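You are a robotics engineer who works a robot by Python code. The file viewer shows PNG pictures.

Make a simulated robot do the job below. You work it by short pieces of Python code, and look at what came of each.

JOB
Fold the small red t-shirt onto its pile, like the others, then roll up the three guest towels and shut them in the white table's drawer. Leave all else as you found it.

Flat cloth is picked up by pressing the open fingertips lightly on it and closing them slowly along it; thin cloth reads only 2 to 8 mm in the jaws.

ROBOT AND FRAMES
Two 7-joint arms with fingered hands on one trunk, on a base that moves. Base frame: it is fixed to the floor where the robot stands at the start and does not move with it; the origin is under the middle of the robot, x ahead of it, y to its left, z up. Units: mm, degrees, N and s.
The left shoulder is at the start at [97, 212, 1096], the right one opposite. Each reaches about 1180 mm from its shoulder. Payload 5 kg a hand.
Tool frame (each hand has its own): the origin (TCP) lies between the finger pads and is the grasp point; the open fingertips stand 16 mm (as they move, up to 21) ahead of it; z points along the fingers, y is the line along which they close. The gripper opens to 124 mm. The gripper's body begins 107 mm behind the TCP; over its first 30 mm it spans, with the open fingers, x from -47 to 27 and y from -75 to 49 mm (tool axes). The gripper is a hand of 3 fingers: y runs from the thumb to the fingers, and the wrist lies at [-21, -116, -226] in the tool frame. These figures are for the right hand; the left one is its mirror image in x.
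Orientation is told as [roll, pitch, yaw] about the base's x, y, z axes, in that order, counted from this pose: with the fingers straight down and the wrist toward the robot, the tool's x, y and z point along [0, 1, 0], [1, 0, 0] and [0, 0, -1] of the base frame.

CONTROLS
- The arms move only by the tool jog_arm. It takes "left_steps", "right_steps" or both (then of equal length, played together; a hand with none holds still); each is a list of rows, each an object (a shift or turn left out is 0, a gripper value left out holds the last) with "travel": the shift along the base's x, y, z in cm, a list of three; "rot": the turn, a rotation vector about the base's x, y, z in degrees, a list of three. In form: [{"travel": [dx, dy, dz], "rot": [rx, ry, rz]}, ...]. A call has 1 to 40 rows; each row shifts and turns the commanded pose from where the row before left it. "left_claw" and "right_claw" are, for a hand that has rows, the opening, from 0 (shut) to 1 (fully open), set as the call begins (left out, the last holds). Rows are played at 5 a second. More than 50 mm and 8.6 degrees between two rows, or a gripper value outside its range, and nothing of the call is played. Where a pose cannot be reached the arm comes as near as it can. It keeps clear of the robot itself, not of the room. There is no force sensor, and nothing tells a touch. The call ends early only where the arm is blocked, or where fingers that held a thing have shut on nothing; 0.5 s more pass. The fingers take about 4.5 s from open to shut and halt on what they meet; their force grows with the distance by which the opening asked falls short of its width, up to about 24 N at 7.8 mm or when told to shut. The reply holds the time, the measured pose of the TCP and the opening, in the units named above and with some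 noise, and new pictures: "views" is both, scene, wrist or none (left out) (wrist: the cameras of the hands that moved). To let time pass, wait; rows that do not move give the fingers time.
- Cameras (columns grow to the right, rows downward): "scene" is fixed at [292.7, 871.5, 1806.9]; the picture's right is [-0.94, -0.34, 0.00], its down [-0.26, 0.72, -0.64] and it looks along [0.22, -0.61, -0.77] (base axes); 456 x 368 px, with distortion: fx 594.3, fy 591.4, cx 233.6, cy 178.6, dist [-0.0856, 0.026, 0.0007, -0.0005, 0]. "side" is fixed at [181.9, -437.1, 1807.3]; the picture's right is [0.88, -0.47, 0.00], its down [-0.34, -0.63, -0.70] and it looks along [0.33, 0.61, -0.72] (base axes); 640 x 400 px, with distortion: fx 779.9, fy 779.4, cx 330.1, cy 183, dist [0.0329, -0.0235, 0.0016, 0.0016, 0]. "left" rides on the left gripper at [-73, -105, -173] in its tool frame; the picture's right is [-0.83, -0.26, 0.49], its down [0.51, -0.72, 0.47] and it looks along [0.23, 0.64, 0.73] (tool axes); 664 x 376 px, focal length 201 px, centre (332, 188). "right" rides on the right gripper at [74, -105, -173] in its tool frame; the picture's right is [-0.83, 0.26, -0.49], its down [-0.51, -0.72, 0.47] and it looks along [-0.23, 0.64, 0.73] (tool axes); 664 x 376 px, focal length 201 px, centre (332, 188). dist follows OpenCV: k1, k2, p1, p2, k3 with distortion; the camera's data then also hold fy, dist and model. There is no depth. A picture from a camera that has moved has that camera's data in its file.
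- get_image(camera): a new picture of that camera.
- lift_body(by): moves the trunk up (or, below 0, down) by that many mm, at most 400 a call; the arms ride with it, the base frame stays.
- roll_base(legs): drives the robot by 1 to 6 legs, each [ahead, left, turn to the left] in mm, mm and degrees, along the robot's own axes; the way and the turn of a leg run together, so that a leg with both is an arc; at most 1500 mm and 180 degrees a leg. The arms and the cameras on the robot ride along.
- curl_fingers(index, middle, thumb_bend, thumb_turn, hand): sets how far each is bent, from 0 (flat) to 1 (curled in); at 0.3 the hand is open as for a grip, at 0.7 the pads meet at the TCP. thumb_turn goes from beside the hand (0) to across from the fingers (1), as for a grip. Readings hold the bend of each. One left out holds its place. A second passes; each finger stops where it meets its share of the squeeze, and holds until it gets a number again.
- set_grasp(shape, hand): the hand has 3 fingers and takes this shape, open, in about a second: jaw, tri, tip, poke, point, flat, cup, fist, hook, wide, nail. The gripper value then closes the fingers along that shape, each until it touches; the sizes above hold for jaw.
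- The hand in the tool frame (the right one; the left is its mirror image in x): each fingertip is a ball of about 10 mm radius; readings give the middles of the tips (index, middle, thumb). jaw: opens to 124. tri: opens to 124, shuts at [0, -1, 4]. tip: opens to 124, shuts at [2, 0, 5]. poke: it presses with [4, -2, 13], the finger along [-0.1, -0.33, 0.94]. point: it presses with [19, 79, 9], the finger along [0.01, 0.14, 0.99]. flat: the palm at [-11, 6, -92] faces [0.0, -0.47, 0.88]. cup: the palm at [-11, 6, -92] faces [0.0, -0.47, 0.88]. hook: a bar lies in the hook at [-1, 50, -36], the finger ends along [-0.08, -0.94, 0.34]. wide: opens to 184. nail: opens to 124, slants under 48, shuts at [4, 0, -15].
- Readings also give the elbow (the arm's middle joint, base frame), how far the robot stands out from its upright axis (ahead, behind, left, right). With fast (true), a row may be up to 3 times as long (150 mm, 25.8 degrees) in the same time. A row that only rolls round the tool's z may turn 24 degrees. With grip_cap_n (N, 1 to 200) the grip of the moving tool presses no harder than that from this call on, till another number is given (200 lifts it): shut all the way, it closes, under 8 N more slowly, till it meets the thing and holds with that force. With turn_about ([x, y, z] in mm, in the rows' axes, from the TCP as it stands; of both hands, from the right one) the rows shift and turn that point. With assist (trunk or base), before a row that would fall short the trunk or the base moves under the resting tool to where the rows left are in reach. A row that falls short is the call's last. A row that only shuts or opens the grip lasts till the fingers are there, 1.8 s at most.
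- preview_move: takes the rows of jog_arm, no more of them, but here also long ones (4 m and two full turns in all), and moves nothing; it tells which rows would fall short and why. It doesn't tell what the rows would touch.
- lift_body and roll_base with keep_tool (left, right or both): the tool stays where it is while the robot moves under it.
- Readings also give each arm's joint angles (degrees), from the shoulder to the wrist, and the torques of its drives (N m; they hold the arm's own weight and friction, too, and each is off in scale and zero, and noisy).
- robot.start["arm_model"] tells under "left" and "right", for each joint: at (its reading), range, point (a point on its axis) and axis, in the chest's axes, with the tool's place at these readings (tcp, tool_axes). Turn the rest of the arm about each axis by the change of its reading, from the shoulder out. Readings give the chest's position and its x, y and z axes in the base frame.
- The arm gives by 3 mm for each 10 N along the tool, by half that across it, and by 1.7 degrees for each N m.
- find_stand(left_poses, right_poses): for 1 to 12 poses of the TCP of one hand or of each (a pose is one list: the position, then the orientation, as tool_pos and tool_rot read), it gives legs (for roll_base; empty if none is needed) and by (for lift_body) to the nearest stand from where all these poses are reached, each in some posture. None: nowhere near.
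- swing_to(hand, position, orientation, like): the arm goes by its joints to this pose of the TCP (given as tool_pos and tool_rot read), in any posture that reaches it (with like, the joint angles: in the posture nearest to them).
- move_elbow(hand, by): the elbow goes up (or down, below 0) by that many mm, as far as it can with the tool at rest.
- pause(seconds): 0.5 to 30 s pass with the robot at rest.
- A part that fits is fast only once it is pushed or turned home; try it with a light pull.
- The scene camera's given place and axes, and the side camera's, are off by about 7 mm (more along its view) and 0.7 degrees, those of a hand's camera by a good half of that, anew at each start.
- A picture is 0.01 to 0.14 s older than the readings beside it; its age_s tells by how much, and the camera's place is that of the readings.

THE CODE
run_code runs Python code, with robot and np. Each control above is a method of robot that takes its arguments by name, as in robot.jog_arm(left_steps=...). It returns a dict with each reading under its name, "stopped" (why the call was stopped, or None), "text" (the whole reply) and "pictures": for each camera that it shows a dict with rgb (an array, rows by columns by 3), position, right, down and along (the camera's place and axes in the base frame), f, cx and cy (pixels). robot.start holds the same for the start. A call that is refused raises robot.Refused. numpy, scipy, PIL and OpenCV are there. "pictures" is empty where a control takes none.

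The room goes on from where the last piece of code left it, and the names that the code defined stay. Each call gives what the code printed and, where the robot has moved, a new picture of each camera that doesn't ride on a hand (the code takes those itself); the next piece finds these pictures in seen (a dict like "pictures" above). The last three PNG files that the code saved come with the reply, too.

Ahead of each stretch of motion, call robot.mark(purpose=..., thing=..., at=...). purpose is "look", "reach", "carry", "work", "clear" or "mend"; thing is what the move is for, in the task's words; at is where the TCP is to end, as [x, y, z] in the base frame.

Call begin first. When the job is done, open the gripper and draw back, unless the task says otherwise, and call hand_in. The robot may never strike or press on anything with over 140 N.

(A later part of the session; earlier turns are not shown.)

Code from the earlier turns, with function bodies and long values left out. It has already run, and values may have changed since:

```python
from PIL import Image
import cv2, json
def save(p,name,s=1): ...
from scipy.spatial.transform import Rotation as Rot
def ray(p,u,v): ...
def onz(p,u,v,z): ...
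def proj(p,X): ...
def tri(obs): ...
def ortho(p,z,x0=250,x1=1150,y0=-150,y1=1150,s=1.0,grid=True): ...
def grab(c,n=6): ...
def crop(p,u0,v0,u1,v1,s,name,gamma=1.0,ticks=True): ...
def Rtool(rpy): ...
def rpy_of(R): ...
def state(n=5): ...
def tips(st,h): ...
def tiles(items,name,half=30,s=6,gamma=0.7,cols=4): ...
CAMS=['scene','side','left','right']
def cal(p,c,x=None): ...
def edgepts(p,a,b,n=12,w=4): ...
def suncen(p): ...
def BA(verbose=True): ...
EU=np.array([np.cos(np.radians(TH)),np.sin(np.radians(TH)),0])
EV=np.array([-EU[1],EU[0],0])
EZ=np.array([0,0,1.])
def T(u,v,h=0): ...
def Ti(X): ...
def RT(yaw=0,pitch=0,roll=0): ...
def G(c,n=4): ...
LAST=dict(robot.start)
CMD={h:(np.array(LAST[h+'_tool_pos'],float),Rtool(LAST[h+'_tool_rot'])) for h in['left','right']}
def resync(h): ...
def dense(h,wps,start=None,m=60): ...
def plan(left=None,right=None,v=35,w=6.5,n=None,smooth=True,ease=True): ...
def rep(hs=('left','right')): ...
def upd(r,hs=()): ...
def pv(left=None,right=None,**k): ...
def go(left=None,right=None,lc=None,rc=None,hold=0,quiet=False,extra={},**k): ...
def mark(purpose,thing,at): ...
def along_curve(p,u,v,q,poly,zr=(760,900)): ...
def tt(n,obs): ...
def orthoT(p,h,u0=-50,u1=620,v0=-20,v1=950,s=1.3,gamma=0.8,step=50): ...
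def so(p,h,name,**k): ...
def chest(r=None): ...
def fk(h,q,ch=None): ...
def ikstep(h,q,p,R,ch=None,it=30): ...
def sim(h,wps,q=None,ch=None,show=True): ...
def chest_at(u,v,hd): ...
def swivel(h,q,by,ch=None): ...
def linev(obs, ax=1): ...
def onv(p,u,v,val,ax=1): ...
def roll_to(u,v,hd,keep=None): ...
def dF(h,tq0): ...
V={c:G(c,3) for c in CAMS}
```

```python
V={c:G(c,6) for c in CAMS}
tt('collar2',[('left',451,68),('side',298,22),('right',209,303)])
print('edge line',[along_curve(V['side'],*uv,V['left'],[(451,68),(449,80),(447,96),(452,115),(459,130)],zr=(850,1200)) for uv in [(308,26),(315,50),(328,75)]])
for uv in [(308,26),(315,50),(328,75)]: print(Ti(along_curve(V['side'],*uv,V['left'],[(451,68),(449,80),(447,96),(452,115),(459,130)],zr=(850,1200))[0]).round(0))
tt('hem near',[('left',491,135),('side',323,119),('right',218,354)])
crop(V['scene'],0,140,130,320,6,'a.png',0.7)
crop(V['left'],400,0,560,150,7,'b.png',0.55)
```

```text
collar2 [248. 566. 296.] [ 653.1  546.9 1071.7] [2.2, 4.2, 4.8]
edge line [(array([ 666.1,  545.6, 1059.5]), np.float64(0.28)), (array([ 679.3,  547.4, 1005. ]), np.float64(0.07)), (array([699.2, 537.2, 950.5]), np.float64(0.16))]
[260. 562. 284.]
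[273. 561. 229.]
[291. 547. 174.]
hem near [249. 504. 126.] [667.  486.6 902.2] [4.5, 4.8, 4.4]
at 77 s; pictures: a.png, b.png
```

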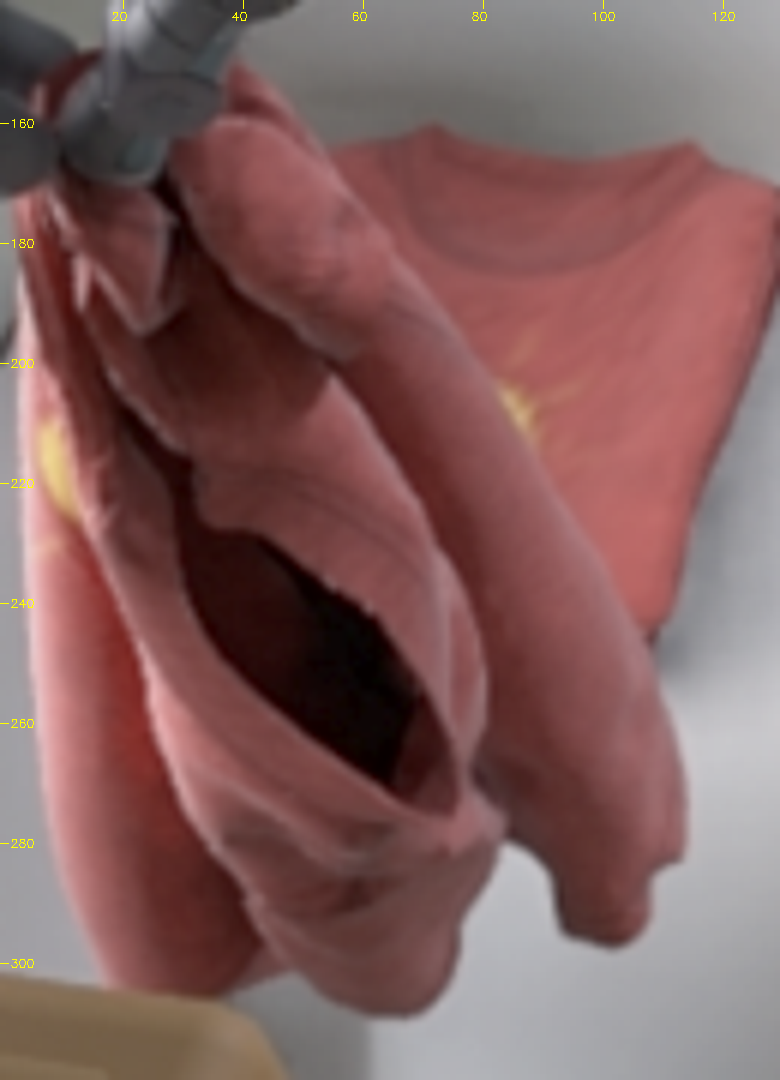

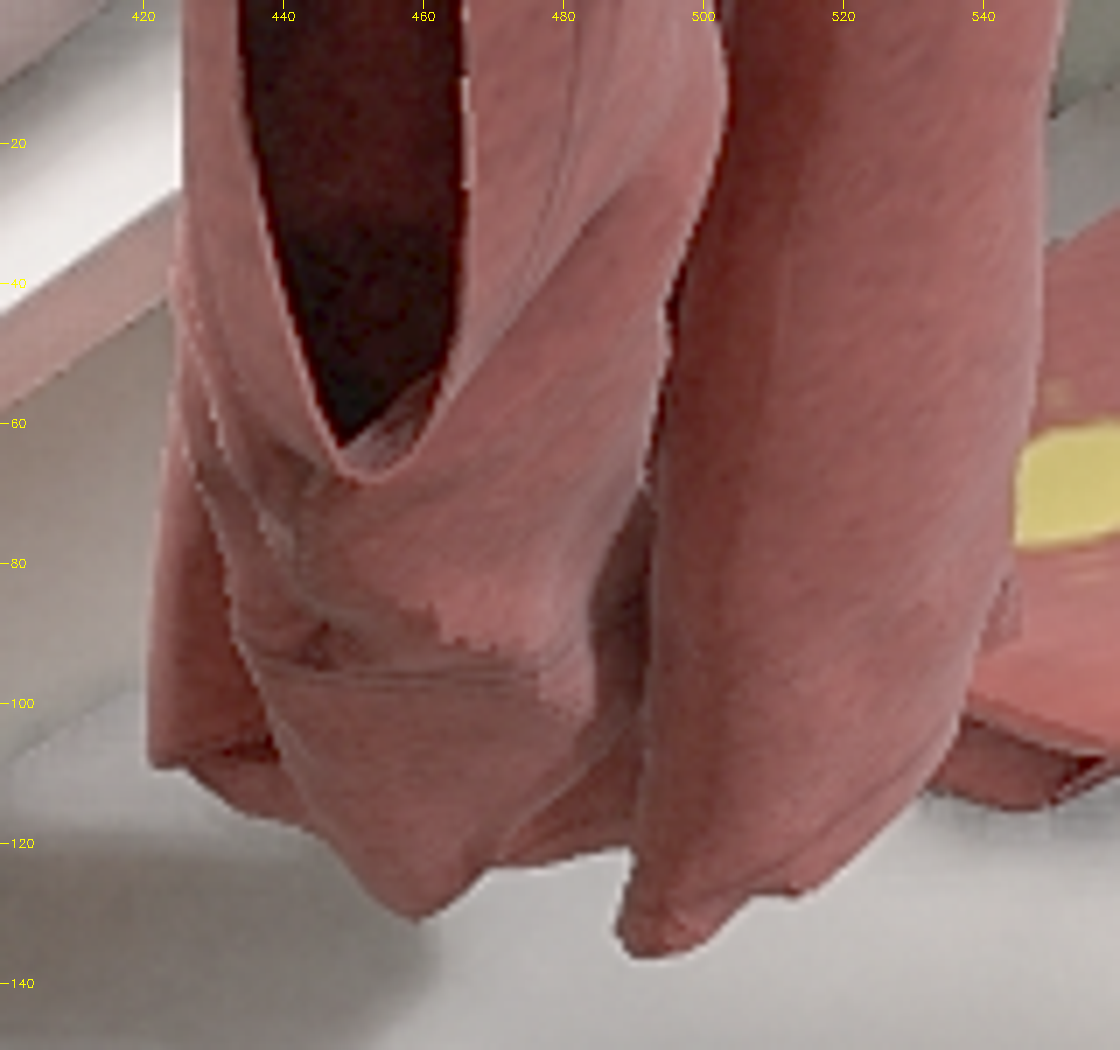

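```python
tt('collar2',[('left',451,68),('side',298,22),('scene',75,280)])
tt('seam L',[('left',437,93),('scene',43,291)])
tt('seam R',[('left',483,97),('scene',83,277)])
tt('slv low',[('left',459,131),('scene',66,309)])
tt('hem near',[('left',494,136),('side',323,119),('scene',101,297)])
def Rzy(z,y):
    z=np.array(z,float);z=z[0]*EU+z[1]*EV+z[2]*EZ;z/=np.linalg.norm(z)
    y=np.array(y,float);y=y[0]*EU+y[1]*EV+y[2]*EZ;y-=z*(y@z);y/=np.linalg.norm(y)
    return np.stack([np.cross(y,z),y,z],1)
def dirv(az,el=0): a,e=np.radians([az,el]);return np.array([np.cos(a)*np.cos(e),np.sin(a)*np.cos(e),np.sin(e)])
for az,el in [(-35,-25),(-50,-25)]:
    Rg=Rzy(dirv(az,el),dirv(az+90));g=np.array([285,560,200.]);print(az,el,rpy_of(Rg).round(0))
    sim('left',[(T(*(g-110*dirv(az,el))),Rg),(T(*g),Rg),(T(200,560,420),RT(40,-10,20)),(T(160,420,420),RT(30,-15)),(T(160,800,30),RT(40,-10))])
```

```text
collar2 [244. 570. 296.] [ 649.2  549.6 1071.8] [2.7, 1.3, 2.2]
seam L [318. 554. 212.] [724.9 549.4 988.2] [0.5, 0.5]
seam R [265. 517. 207.] [680.6 501.9 982.9] [0.2, 0.2]
slv low [319. 521.  92.] [732.  517.6 867.9] [0.6, 0.6]
hem near [249. 506. 125.] [666.9 488.4 901.1] [2.0, 4.0, 4.0]
-35 -25 [-65.  -0.  67.]
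left [203. 617. 246.] err 0.0 q [ 29.  22.  27. 143.  32. -75.  78.] elb [-314.  626.  -23.] wr [-38. 645. 322.]
left [285. 560. 200.] err 0.0 q [ 34.  16.  13. 135.  18. -70.  78.] elb [-267.  575.  -40.] wr [ 44. 587. 276.]
left [200. 560. 420.] err 7.2 q [ 163.   53. -110.  126.   74. -115.   90.] elb [-96. 805. 616.] wr [120. 419. 616.]
left [160. 420. 420.] err 0.0 q [ 162.   50. -101.  140.   75. -104.  109.] elb [-82. 788. 631.] wr [  2. 353. 608.]
left [160. 800.  30.] err 18.7 q [ 137.   93. -132.  125.   23.  -64.   94.] elb [-337.  910.  393.] wr [ 29. 718. 232.]
-50 -25 [-65.   0.  52.]
left [221. 636. 246.] err 0.0 q [ 30.  28.  31. 132.  55. -71.  64.] elb [-307.  676.    2.] wr [ -5. 725. 322.]
left [285. 560. 200.] err 0.0 q [ 34.  22.  18. 130.  41. -67.  66.] elb [-269.  625.  -21.] wr [ 59. 649. 276.]
left [200. 560. 420.] err 6.4 q [ 163.   53. -110.  126.   74. -115.   90.] elb [-96. 805. 616.] wr [120. 419. 616.]
left [160. 420. 420.] err 0.0 q [ 162.   50. -101.  140.   75. -104.  109.] elb [-82. 788. 631.] wr [  2. 353. 608.]
left [160. 800.  30.] err 18.7 q [ 137.   93. -132.  125.   23.  -64.   94.] elb [-337.  910.  393.] wr [ 29. 718. 232.]
at 77 s; pictures: none, as the robot has not moved
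```

```python
g=np.array([302,531,212.])
for flip,by,az,el in [(0,120,-52,-35),(0,200,-52,-35),(1,0,-45,-35),(1,-80,-45,-30)]:
    Rg=Rzy(dirv(az,el),dirv(az+(-90 if flip else 90)));print(flip,by,az,el,rpy_of(Rg).round(0))
    q=swivel('left',LAST['left_joint angles'],by)
    sim('left',[(T(*(g-110*dirv(az,el))),Rg),(T(*g),Rg),(T(200,640,430),RT(-10 if flip else 25,-20,0)),(T(160,440,420),RT(-10 if flip else 10,-15)),(T(160,800,30),RT(0 if flip else 25,-10))],q=q)
```

```text
0 120 -52 -35 [-55.   0.  50.]
left [247. 602. 275.] err 0.1 q [-22.  84.  51. 133.  47. -37. 113.] elb [-349.  909.  384.] wr [ 34. 686. 387.]
left [302. 531. 212.] err 0.0 q [-32. 102.  46. 130.  18. -37. 147.] elb [-225.  900.  450.] wr [ 89. 615. 324.]
left [200. 640. 430.] err 0.0 q [  4. 101.  52. 135.  60. -84.  74.] elb [-273.  899.  511.] wr [ 22. 581. 602.]
left [160. 440. 420.] err 0.0 q [  1. 121.  59. 143.  73. -78.  89.] elb [-192.  835.  641.] wr [-11. 432. 608.]
left [160. 800.  30.] err 23.5 q [-17.  76.  29. 124.  28. -53.  67.] elb [-398.  896.  323.] wr [ 12. 755. 232.]
0 200 -52 -35 [-55.   0.  50.]
left [247. 602. 275.] err 0.2 q [-66.  86.  92. 133.  44. -34. 118.] elb [-347.  910.  416.] wr [ 34. 686. 387.]
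left [302. 531. 212.] err 0.2 q [-66.  99.  84. 130.  24. -39. 136.] elb [-238.  904.  399.] wr [ 89. 615. 324.]
left [200. 640. 430.] err 0.1 q [-38.  99.  97. 135.  58. -91.  70.] elb [-246.  903.  459.] wr [ 22. 581. 602.]
left [160. 440. 420.] err 0.0 q [-36. 117. 100. 143.  69. -96.  83.] elb [-116.  853.  519.] wr [-11. 432. 608.]
left [160. 800.  30.] err 22.5 q [-66.  84.  70. 124.  24. -48.  81.] elb [-366.  909.  405.] wr [ 12. 755. 232.]
1 0 -45 -35 [  55.    0. -123.]
left [238. 595. 275.] err 0.0 q [  59.   48.    4.  102.  118. -102. -118.] elb [-156.  800.  156.] wr [198. 798. 422.]
left [302. 531. 212.] err 0.1 q [  63.   41.   -4.   98.  109.  -98. -122.] elb [-116.  757.  128.] wr [262. 735. 359.]
left [200. 640. 430.] err 0.0 q [ 59.  74.   9. 128.  76. -78.  25.] elb [-253.  897.  320.] wr [ 21. 693. 602.]
left [160. 440. 420.] err 0.0 q [  97.   55.  -26.  141.   67. -102.   52.] elb [-65. 829. 328.] wr [ -4. 491. 608.]
left [160. 800.  30.] err 0.1 q [ 52. 101. -55. 117.  31. -17.  65.] elb [-350.  905.  481.] wr [  7. 821. 232.]
1 -80 -45 -30 [  60.    0. -123.]
left [235. 598. 267.] err 0.0 q [  58.   37.   15.  103.  112. -110. -118.] elb [-133.  740.   99.] wr [186. 811. 398.]
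left [302. 531. 212.] err 0.1 q [  61.   31.    6.   98.  103. -105. -123.] elb [-100.  696.   80.] wr [253. 743. 343.]
left [200. 640. 430.] err 0.0 q [  68.   52.   14.  128.   66. -100.   18.] elb [-137.  825.  210.] wr [ 21. 693. 602.]
left [160. 440. 420.] err 0.2 q [  90.   42.  -15.  141.   62. -115.   45.] elb [-11. 764. 260.] wr [ -4. 491. 608.]
left [160. 800.  30.] err 0.1 q [ 16.  40.  31. 117.  52. -69.  -6.] elb [-397.  749.   64.] wr [  7. 821. 232.]
at 77 s; pictures: none, as the robot has not moved
```

```python
az,el=-48,-35
Rg=Rzy(dirv(az,el),dirv(az-90))
pre=g-95*dirv(az,el)
pv(left=[(T(*pre),Rg),(T(*g),Rg)])
mark('reach','small red t-shirt',T(*g))
go(left=[(T(*pre),Rg)],lc=0.52,w=7)
V={c:G(c,4) for c in CAMS}
save(V['left'],'a.png',2);crop(V['right'],130,150,420,376,4,'b.png',0.6)
```

```text
27 rows: every row is in reach
left fingertips at the last pose, as now bent (base frame): [[670.0, 468.0, 978.0], [683.0, 459.0, 998.0], [757.0, 581.0, 986.0]]
t 82.2 rows 23
left T [250.7 589.  266.3] base [ 651.4  569.8 1042.3] rot [55.1, -0.2, -126.2] err [ 0.7  0.3 -0.2] 0.2 w 65.1 
   tips [[-7.4, 42.0, 4.8], [15.2, 41.6, 4.6], [0.2, -42.5, 4.4]] tip h [257.6 276.3 263.8] 
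   q [62.0, 50.6, -1.7, 99.1, 120.3, -100.7, -122.6] tq [24.87, 18.93, 16.76, 7.09, 1.45, 1.0, 0.15] elb [213.0, 703.8, 948.8]
at 83 s; pictures: scene, side, a.png, b.png
```

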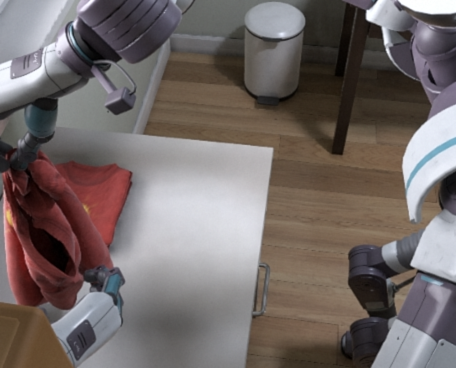

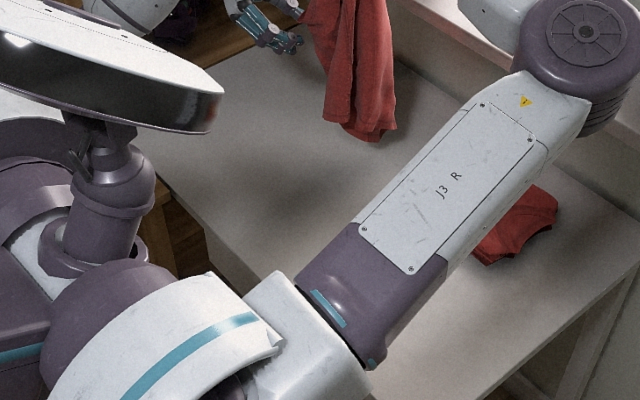

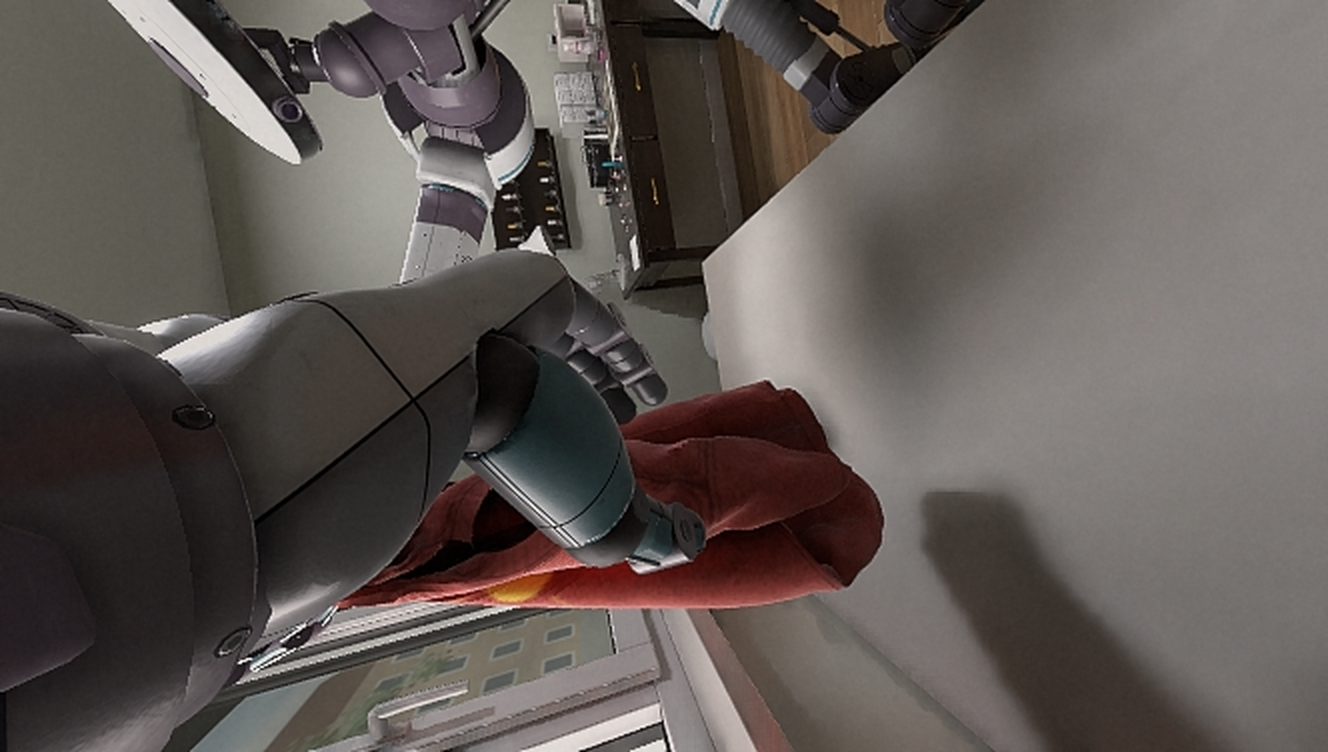

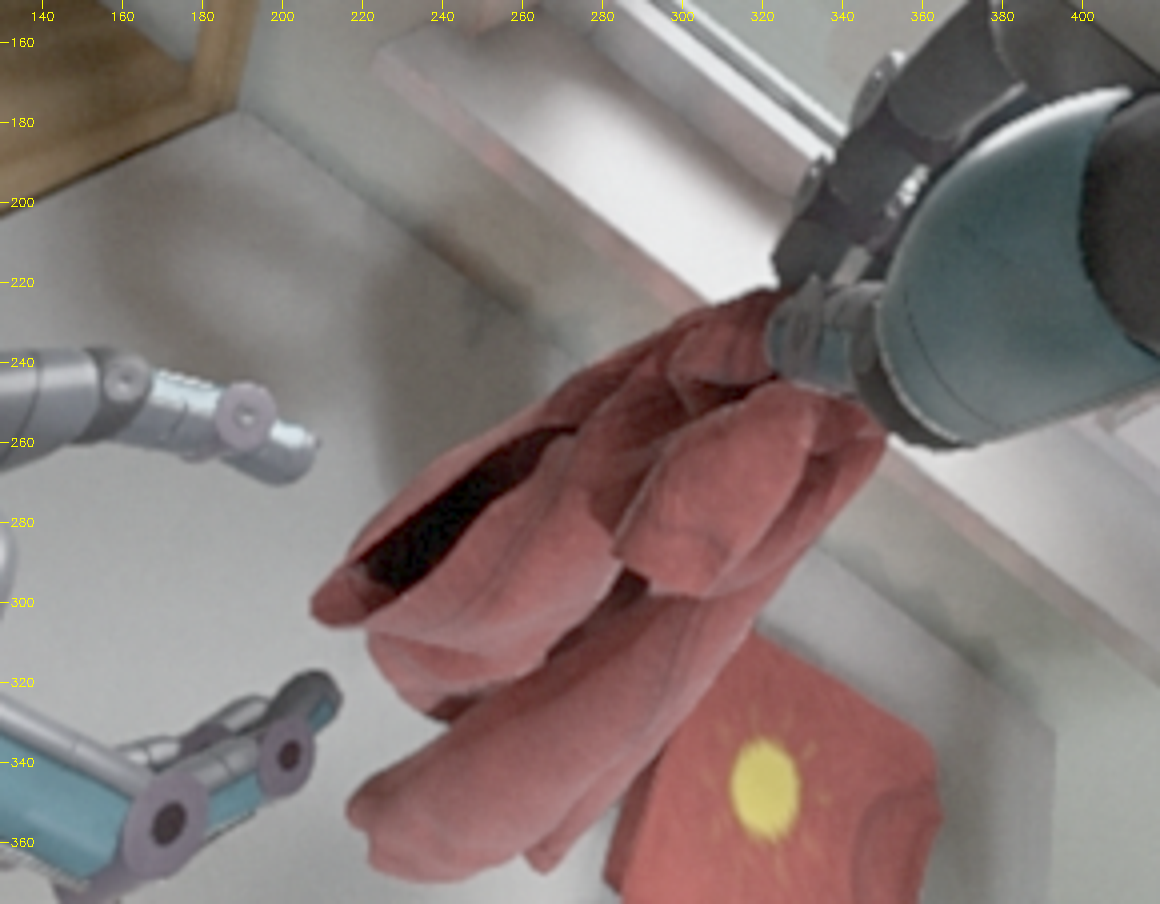

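```python
def overlay(p,Xs,box,s,name,gamma=0.6,r=10):
    crop(p,*box,s,name,gamma)
    im=np.array(Image.open(name))
    for i,X in enumerate(np.atleast_2d(Xs)):
        q=proj(p,X)[0];rr=r*p['f']/((X-p['position'])@p['along'])
        c=(int((q[0]-box[0]+.5)*s),int((q[1]-box[1]+.5)*s))
        cv2.circle(im,c,max(2,int(rr*s)),(0,255,255),1);cv2.putText(im,str(i),c,0,0.4,(0,255,255),1)
    Image.fromarray(im).save(name)
Xs=T(*g)+np.vstack([LAST['left_fingertips'],[0,0,0]])@Rg.T
print(Ti(Xs).round(0))
overlay(V['left'],Xs,(290,170,460,320),7,'a.png',0.5)
overlay(V['scene'],Xs,(0,220,130,330),8,'b.png',0.7)
```

```text
[[271. 503. 203.]
 [279. 494. 222.]
 [336. 557. 210.]
 [302. 531. 212.]]
at 83 s; pictures: a.png, b.png
```

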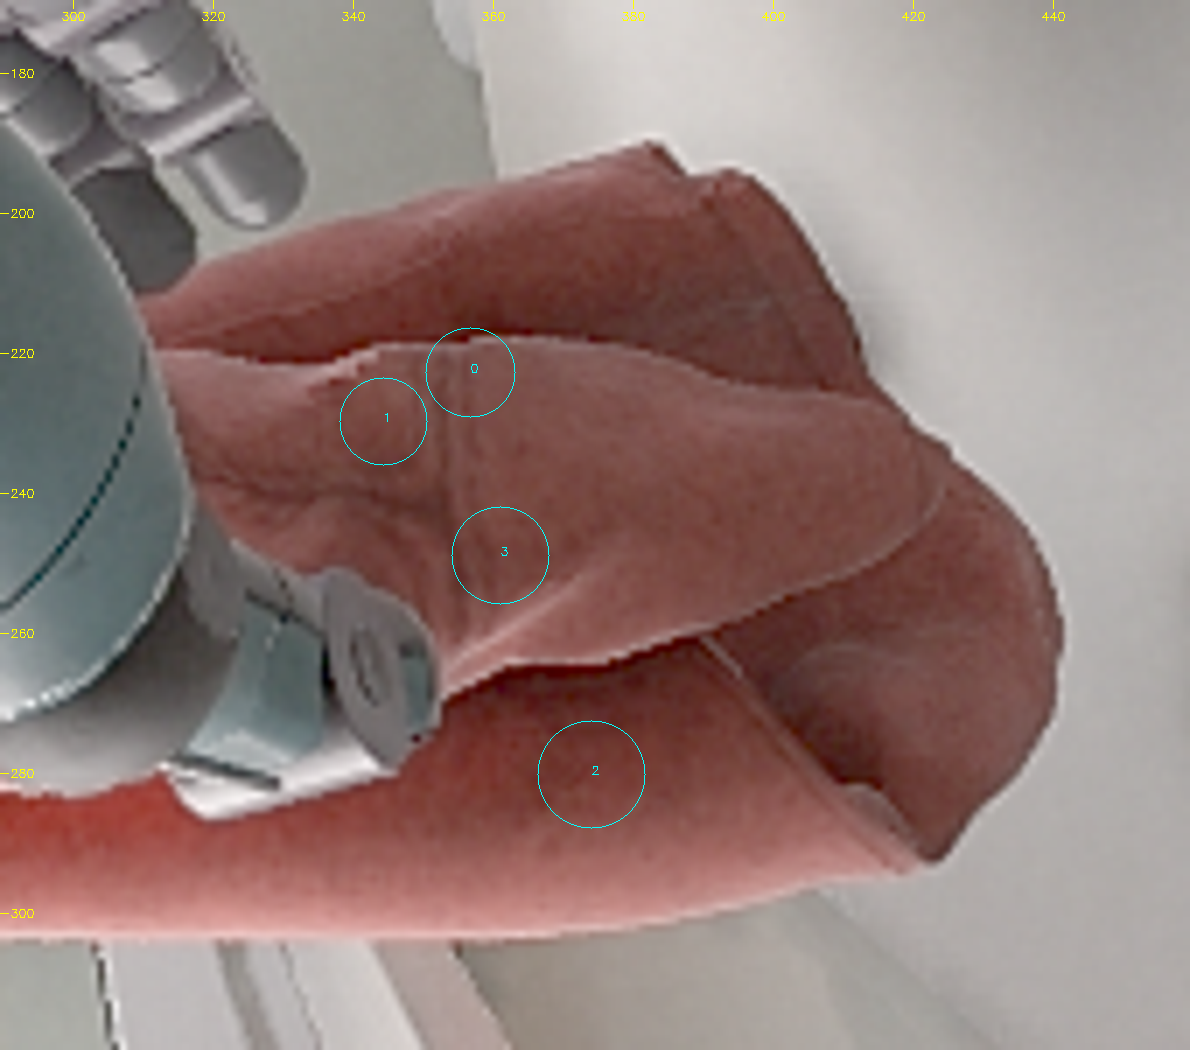

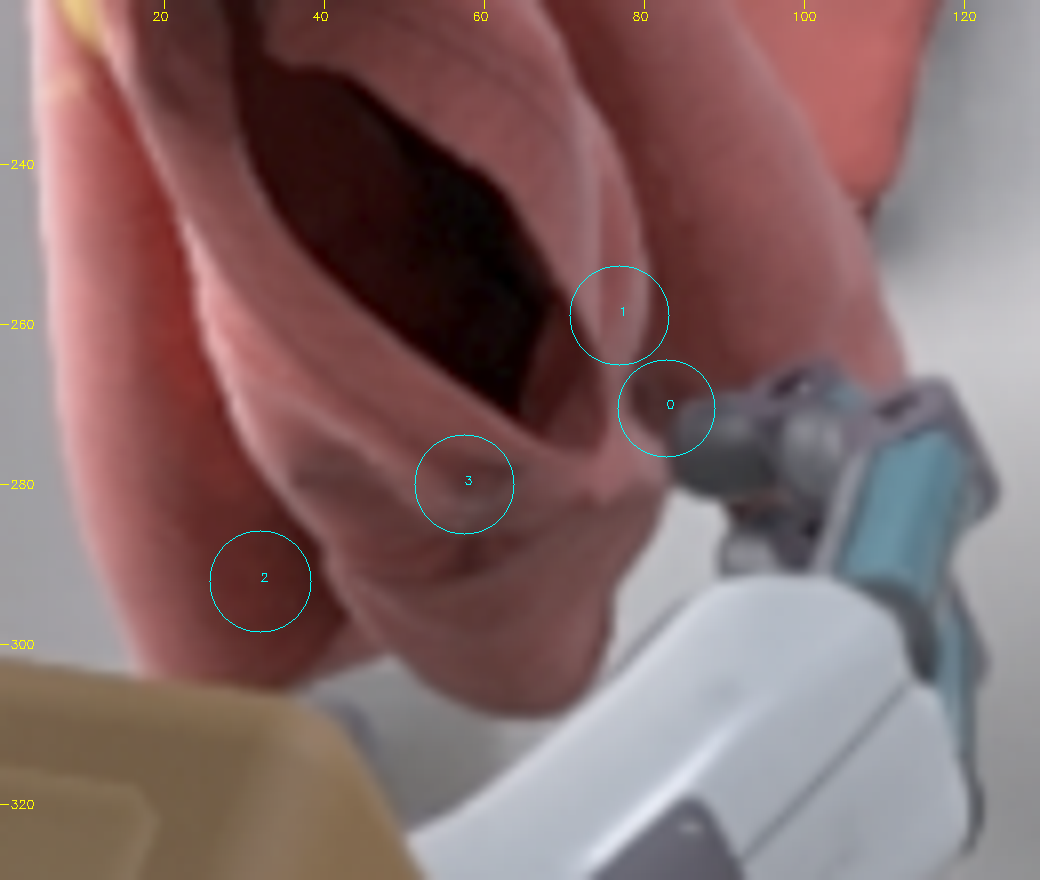

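```python
g=np.array([298,524,210.])
go(left=[(T(*(g-45*dirv(az,el)+[-4,-3,-3])),None),(T(*g),None)],v=18,quiet=True)
Vb=G('left',2)
go(left=[(T(*g),None)],lc=0,hold=4)
V={c:G(c,3) for c in CAMS}
crop(Vb,270,150,460,340,4,'a.png',0.5);crop(V['left'],270,150,460,340,4,'b.png',0.5);crop(V['right'],130,150,420,376,4,'c.png',0.6)
```

```text
t 89.5 rows 5
left T [298.7 523.8 210.4] base [711.8 515.8 986.4] rot [55.1, -0.1, -126.1] err [ 0.8 -0.1  0.4] 0.2 w 0.0 
   tips [[-4.5, 8.0, 6.1], [16.6, 3.9, 5.1], [2.2, -9.4, 4.8]] tip h [203.2 221.1 209.4] 
   q [63.9, 43.6, -8.3, 97.2, 112.4, -96.8, -124.5] tq [27.45, 15.68, 15.9, 9.63, 1.35, 0.81, 0.12] elb [255.0, 671.1, 916.9]
at 94 s; pictures: scene, side, a.png, b.png, c.png
```

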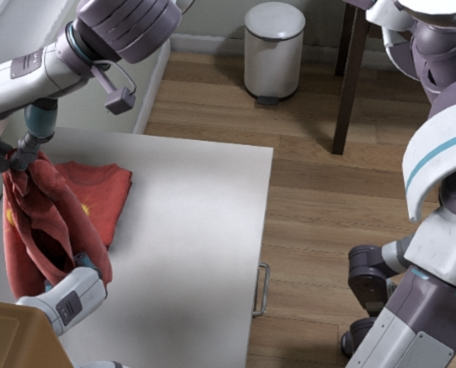

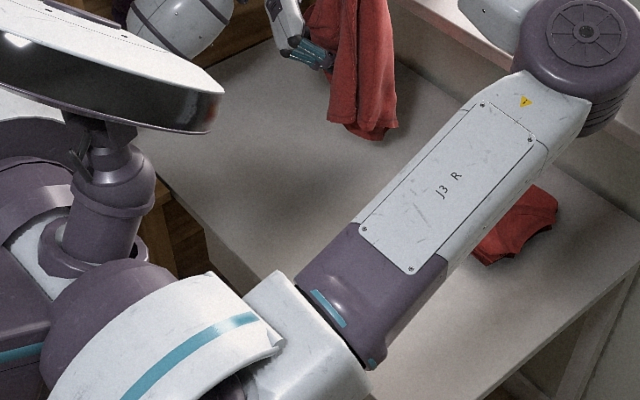

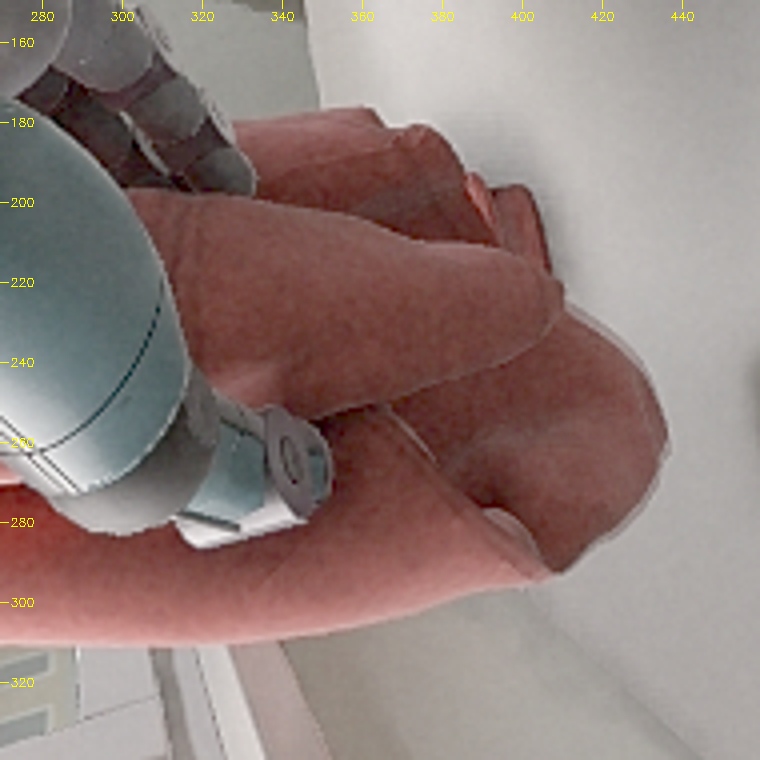

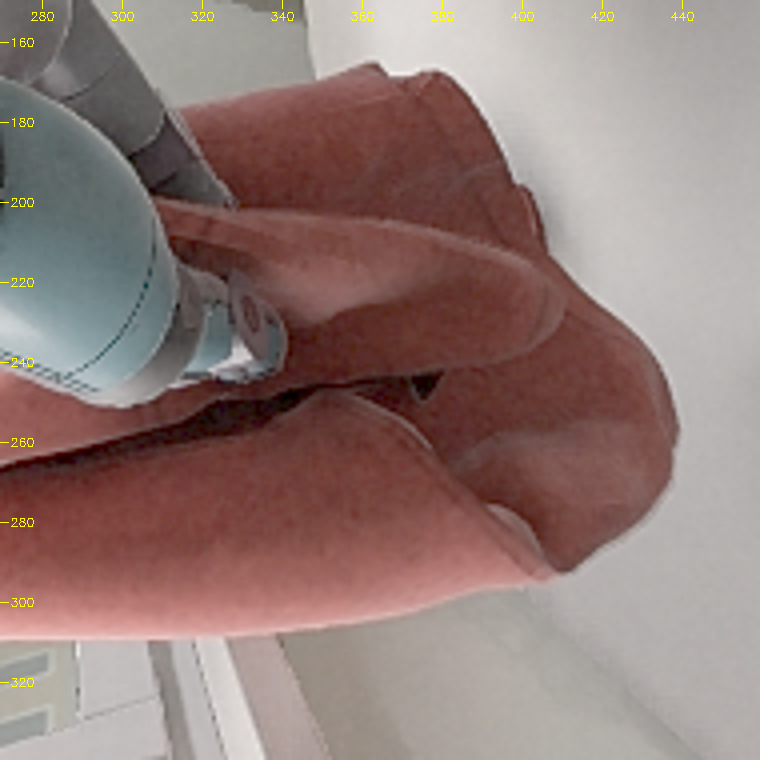

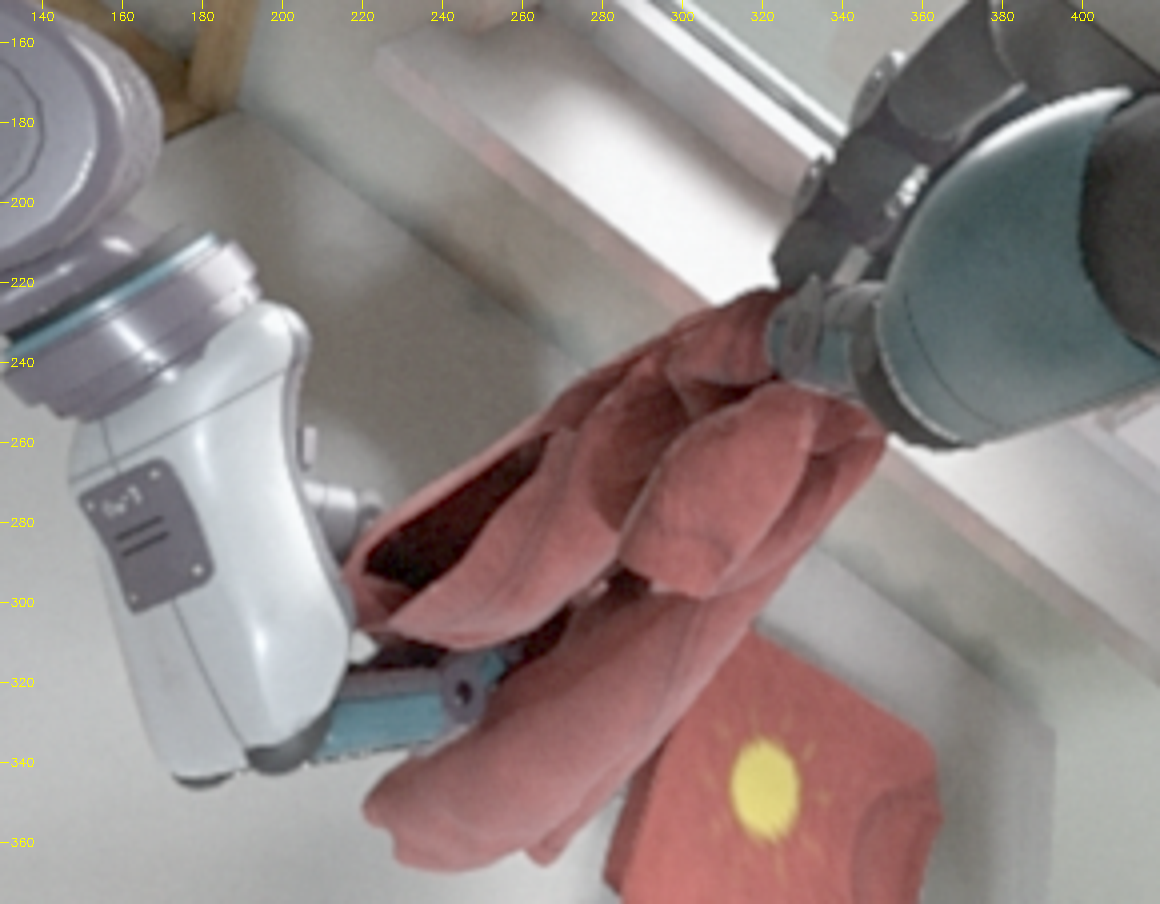

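```python
Lw=[(T(235,600,270),Rzy(dirv(-45,-50),dirv(-112))),(T(175,600,385),Rzy(dirv(-45,-68),dirv(-70))),(T(165,555,465),RT(-35,-10))]
Rw=[(T(335,495,478),RT(25,-15)),(T(380,480,472),RT(42,-17)),(T(410,470,465),RT(58,-18))]
print([round(np.linalg.norm(a[0]-b[0])) for a,b in zip(Lw,Rw)])
sim('left',Lw);sim('right',Rw);r=pv(left=Lw,right=Rw,v=25,w=6)
```

```text
[254, 253, 259]
left [235. 600. 270.] err 0.2 q [ 62.  55.  -3. 101. 120. -96. -98.] elb [-166.  830.  196.] wr [207. 793. 433.]
left [175. 600. 385.] err 0.0 q [ 61.  72.   1. 114. 120. -77. -43.] elb [-237.  891.  302.] wr [104. 772. 559.]
left [165. 555. 465.] err 0.0 q [ 93.  71. -20. 123.  98. -85.  12.] elb [-181.  889.  367.] wr [ 52. 660. 667.]
right [335. 495. 478.] err 0.1 q [135.  11. -76.  95.  60. -81.  64.] elb [164. -22. 544.] wr [190. 404. 666.]
right [380. 480. 472.] err 0.0 q [131.  16. -73.  91.  66. -67.  41.] elb [169. -61. 505.] wr [263. 346. 654.]
right [410. 470. 465.] err 0.0 q [126.  17. -69.  84.  80. -59.  15.] elb [173. -70. 472.] wr [333. 306. 644.]
21 rows: every row is in reach
left fingertips at the last pose, as now bent (base frame): [[583.0, 512.0, 1237.0], [587.0, 533.0, 1236.0], [569.0, 522.0, 1235.0]]
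right fingertips at the last pose, as now bent (base frame): [[829.0, 506.0, 1242.0], [852.0, 496.0, 1241.0], [830.0, 485.0, 1238.0]]
at 97 s; pictures: scene, side
```

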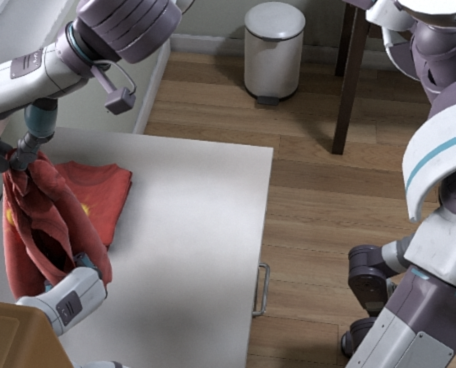

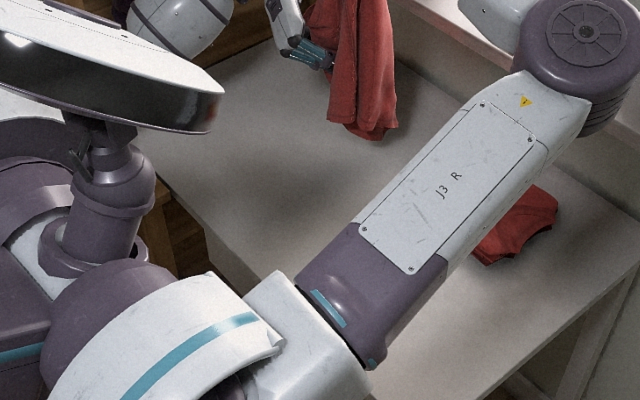

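```python
OBS={'post':([0,912,0],[35,950,900]),'board1':([0,912,275],[590,1380,305]),'board2':([0,912,585],[590,1380,615]),'post2':([555,912,0],[590,950,900]),
 'table':([0,0,-30],[590,905,3]),'desk':([-1500,640,-30],[0,1380,0]),'towels':([-700,680,0],[-20,980,45]),'sill':([535,-300,172],[700,790,202]),'wall':([592,-900,-800],[900,1500,172]),'wall2':([592,-900,172],[900,1500,1500])}
def spheres(h,q,ch=None):
    x,Rx,pts,ax=fk(h,q,ch);s,e,w=pts[1],pts[3],pts[5];sg=1 if h=='right' else -1
    Sp=[('upper',s+(e-s)*t,62) for t in (.4,.6,.8)]+[('elbow',e,80)]+[('fore',e+(w-e)*t,r) for t,r in ((.2,58),(.35,60),(.5,85),(.62,88),(.85,60))]+[('wrist',w,72)]
    Sp+=[('hand',x+Rx@np.array([sg*a,b,c]),r) for a,b,c,r in ((-10,-55,-165,45),(-5,0,-115,42),(0,30,-85,32))]+[('cam',x+Rx@np.array([sg*74,-110,-180]),28)]
    return Sp
def clear(h,q,ch=None):
    out=[]
    for n,c,r in spheres(h,q,ch):
        c=Ti(c)
        for k,(a,b) in OBS.items():
            out.append((round(np.linalg.norm(c-np.clip(c,a,b))-r),n,k))
    return min(out)
def simrows(left=None,right=None,q0={},ch=None,start=None,verbose=True,**k):
    sv=dict(CMD)
    if start: CMD.update(start)
    o,e=plan(left,right,**k);Q={}
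    for h in e:
        q=np.array(q0.get(h,LAST[h+'_joint angles']),float);p,R=CMD[h];me=0;mc=(999,);Q[h]=[]
        for i,row in enumerate(o[h+'_steps']):
            p=p+np.array(row['travel'])*10;R=Rot.from_rotvec(row['rot'],degrees=True).as_matrix()@R
            q,er=ikstep(h,q,p,R,ch);me=max(me,er);mc=min(mc,clear(h,q,ch)+(i,));Q[h].append(q)
        pts=fk(h,q,ch)[2]
        if verbose: print(h,len(Q[h]),'rows err',round(me,1),'clear',mc,'q',q.round(0),'elb',Ti(pts[3]).round(0),'wr',Ti(pts[5]).round(0))
    N=len(list(Q.values())[0]);QQ={h:Q.get(h,[np.array(q0.get(h,LAST[h+'_joint angles']),float)]*N) for h in ['left','right']}
    md=min((round(np.linalg.norm(a[1]-b[1])-a[2]-b[2]),a[0],b[0],i) for i in range(0,N) for a in spheres('left',QQ['left'][i],ch) for b in spheres('right',QQ['right'][i],ch))
    if verbose: print('  arm-arm',md)
    CMD.update(sv)
    return {h:QQ[h][-1] for h in QQ},{**(start or sv),**e}
Lw=[(T(235,555,270),Rzy(dirv(-45,-50),dirv(-105))),(T(178,530,385),Rzy(dirv(-45,-70),dirv(-60))),(T(162,490,465),RT(-35,-10))]
Rw=[(T(345,470,480),RT(25,-15)),(T(395,445,474),RT(42,-17)),(T(415,440,465),RT(58,-18))]
print([round(np.linalg.norm(a[0]-b[0])) for a,b in zip(Lw,Rw)])
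q,e=simrows(Lw,Rw,v=25,w=6)
```

```text
[252, 249, 258]
left 21 rows err 0.2 clear (19, 'elbow', 'towels', 0) q [ 99.  64. -24. 127.  93. -89.  21.] elb [-124.  867.  362.] wr [ 49. 595. 667.]
right 21 rows err 0.2 clear (144, 'hand', 'wall2', 20) q [126.  19. -69.  85.  81. -59.  13.] elb [169. -94. 468.] wr [338. 276. 644.]
  arm-arm (114, 'hand', 'cam', 20)
at 97 s; pictures: none, as the robot has not moved
```

```python
mark('work','small red t-shirt',Lw[-1][0])
go(Lw,Rw,v=25,w=6)
G('left',8)
V={c:G(c,3) for c in CAMS}
save(V['left'],'a.png',2);save(V['right'],'b.png',2)
crop(V['scene'],0,80,260,368,4,'c.png',0.7)
```

```text
t 102.2 rows 21
left T [162.8 489.4 465.8] base [ 585.8  454.3 1241.8] rot [0.3, -10.0, -23.3] err [ 0.9 -0.4  0.8] 0.3 w 0.0 
   tips [[-3.4, 9.9, 5.9], [16.0, 3.6, 4.8], [-0.9, -8.4, 4.9]] tip h [461.7 461.8 459.5] 
   q [97.9, 63.7, -23.6, 127.2, 92.6, -88.7, 20.5] tq [21.72, 7.38, 17.39, -6.49, 0.36, 1.09, 0.17] elb [228.9, 763.0, 1139.1]
right T [414.4 441.5 464.6] base [ 841.9  459.  1240.6] rot [0.1, -17.9, 70.2] err [-0.9  1.3 -0.4] 0.4 w 5.3 
   tips [[8.0, 18.0, 3.9], [-15.8, 15.3, 4.4], [1.9, -2.1, 1.9]] tip h [466.4 465.1 462.1] 
   q [125.1, 19.4, -68.9, 85.3, 81.4, -59.1, 13.0] tq [64.47, 5.77, 23.93, -1.46, -1.08, 1.51, -0.53] elb [711.1, -115.1, 1246.0]
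at 103 s; pictures: scene, side, a.png, b.png, c.png
```

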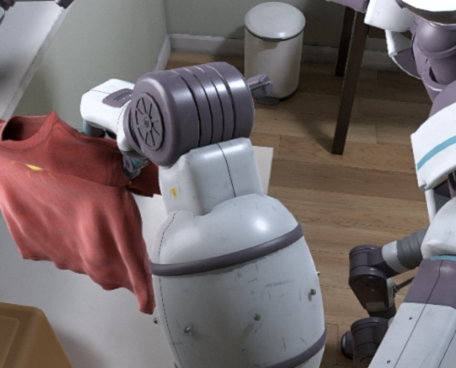

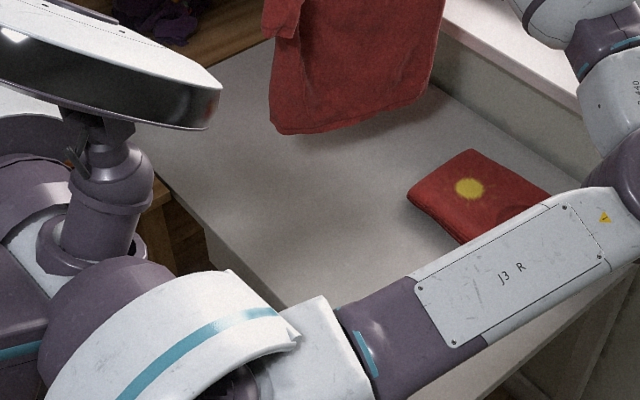

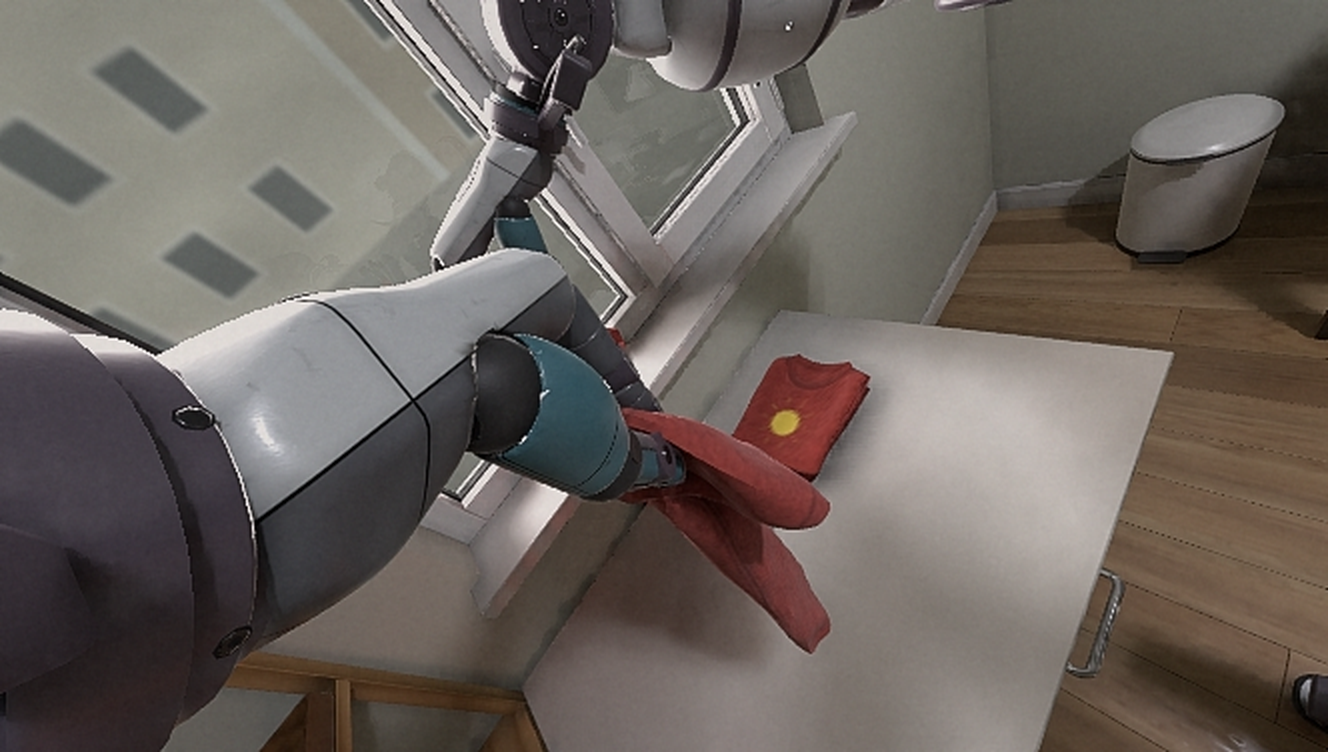

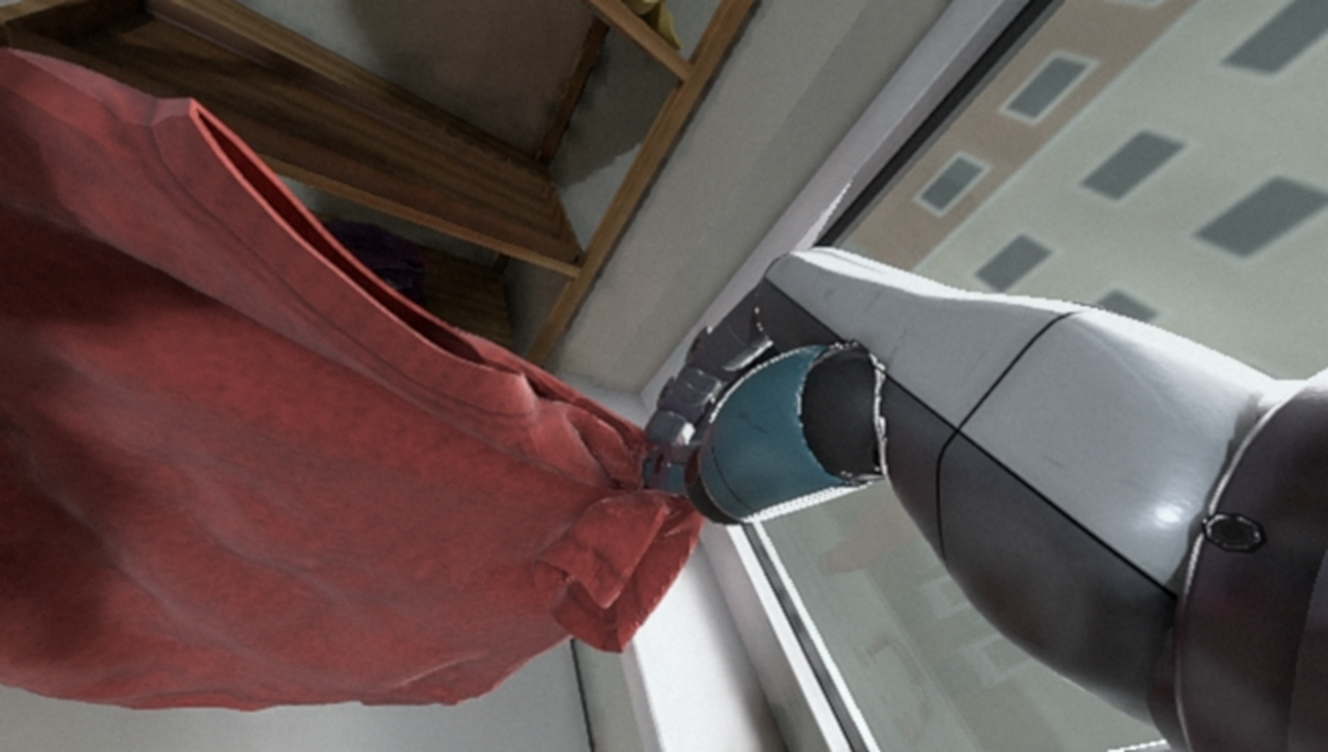

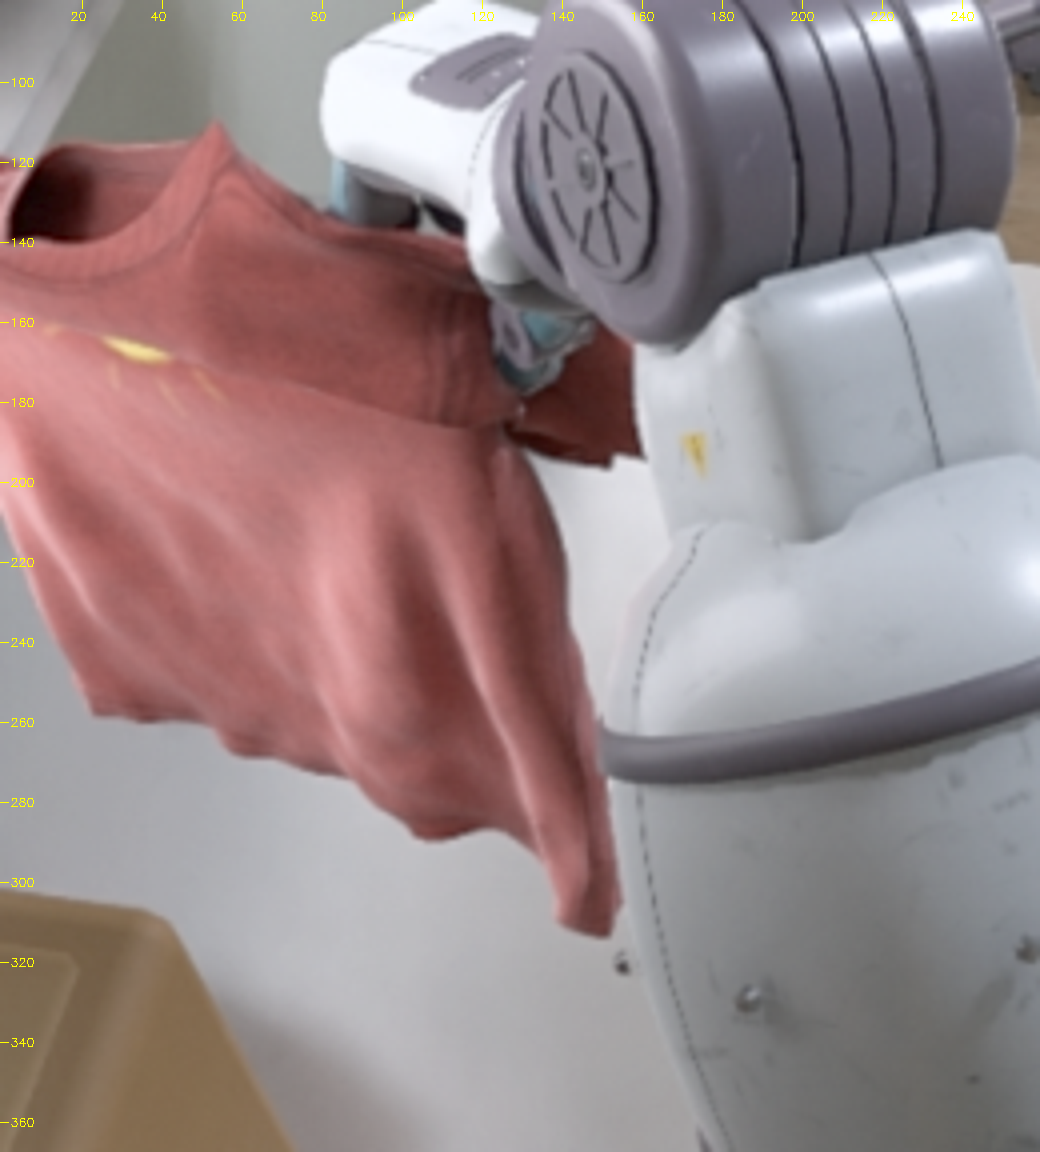

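```python
V={c:G(c,5) for c in CAMS}
crop(V['side'],240,0,460,150,5,'a.png',0.55)
tt('hem near',[('side',281,133),('scene',150,313),('left',405,326)])
print(onv(V['side'],421,99,440),onv(V['side'],421,99,420))
tt('hem far',[('side',421,99),('right',229,352)])
```

```text
hem near [163. 529. 126.] [578.2 493.6 901.7] [5.1, 4.8, 8.5]
[422. 440. 117.] [400. 420. 142.]
hem far [401. 417. 143.] [834.2 432.6 919.2] [3.4, 3.4]
at 103 s; pictures: a.png
```

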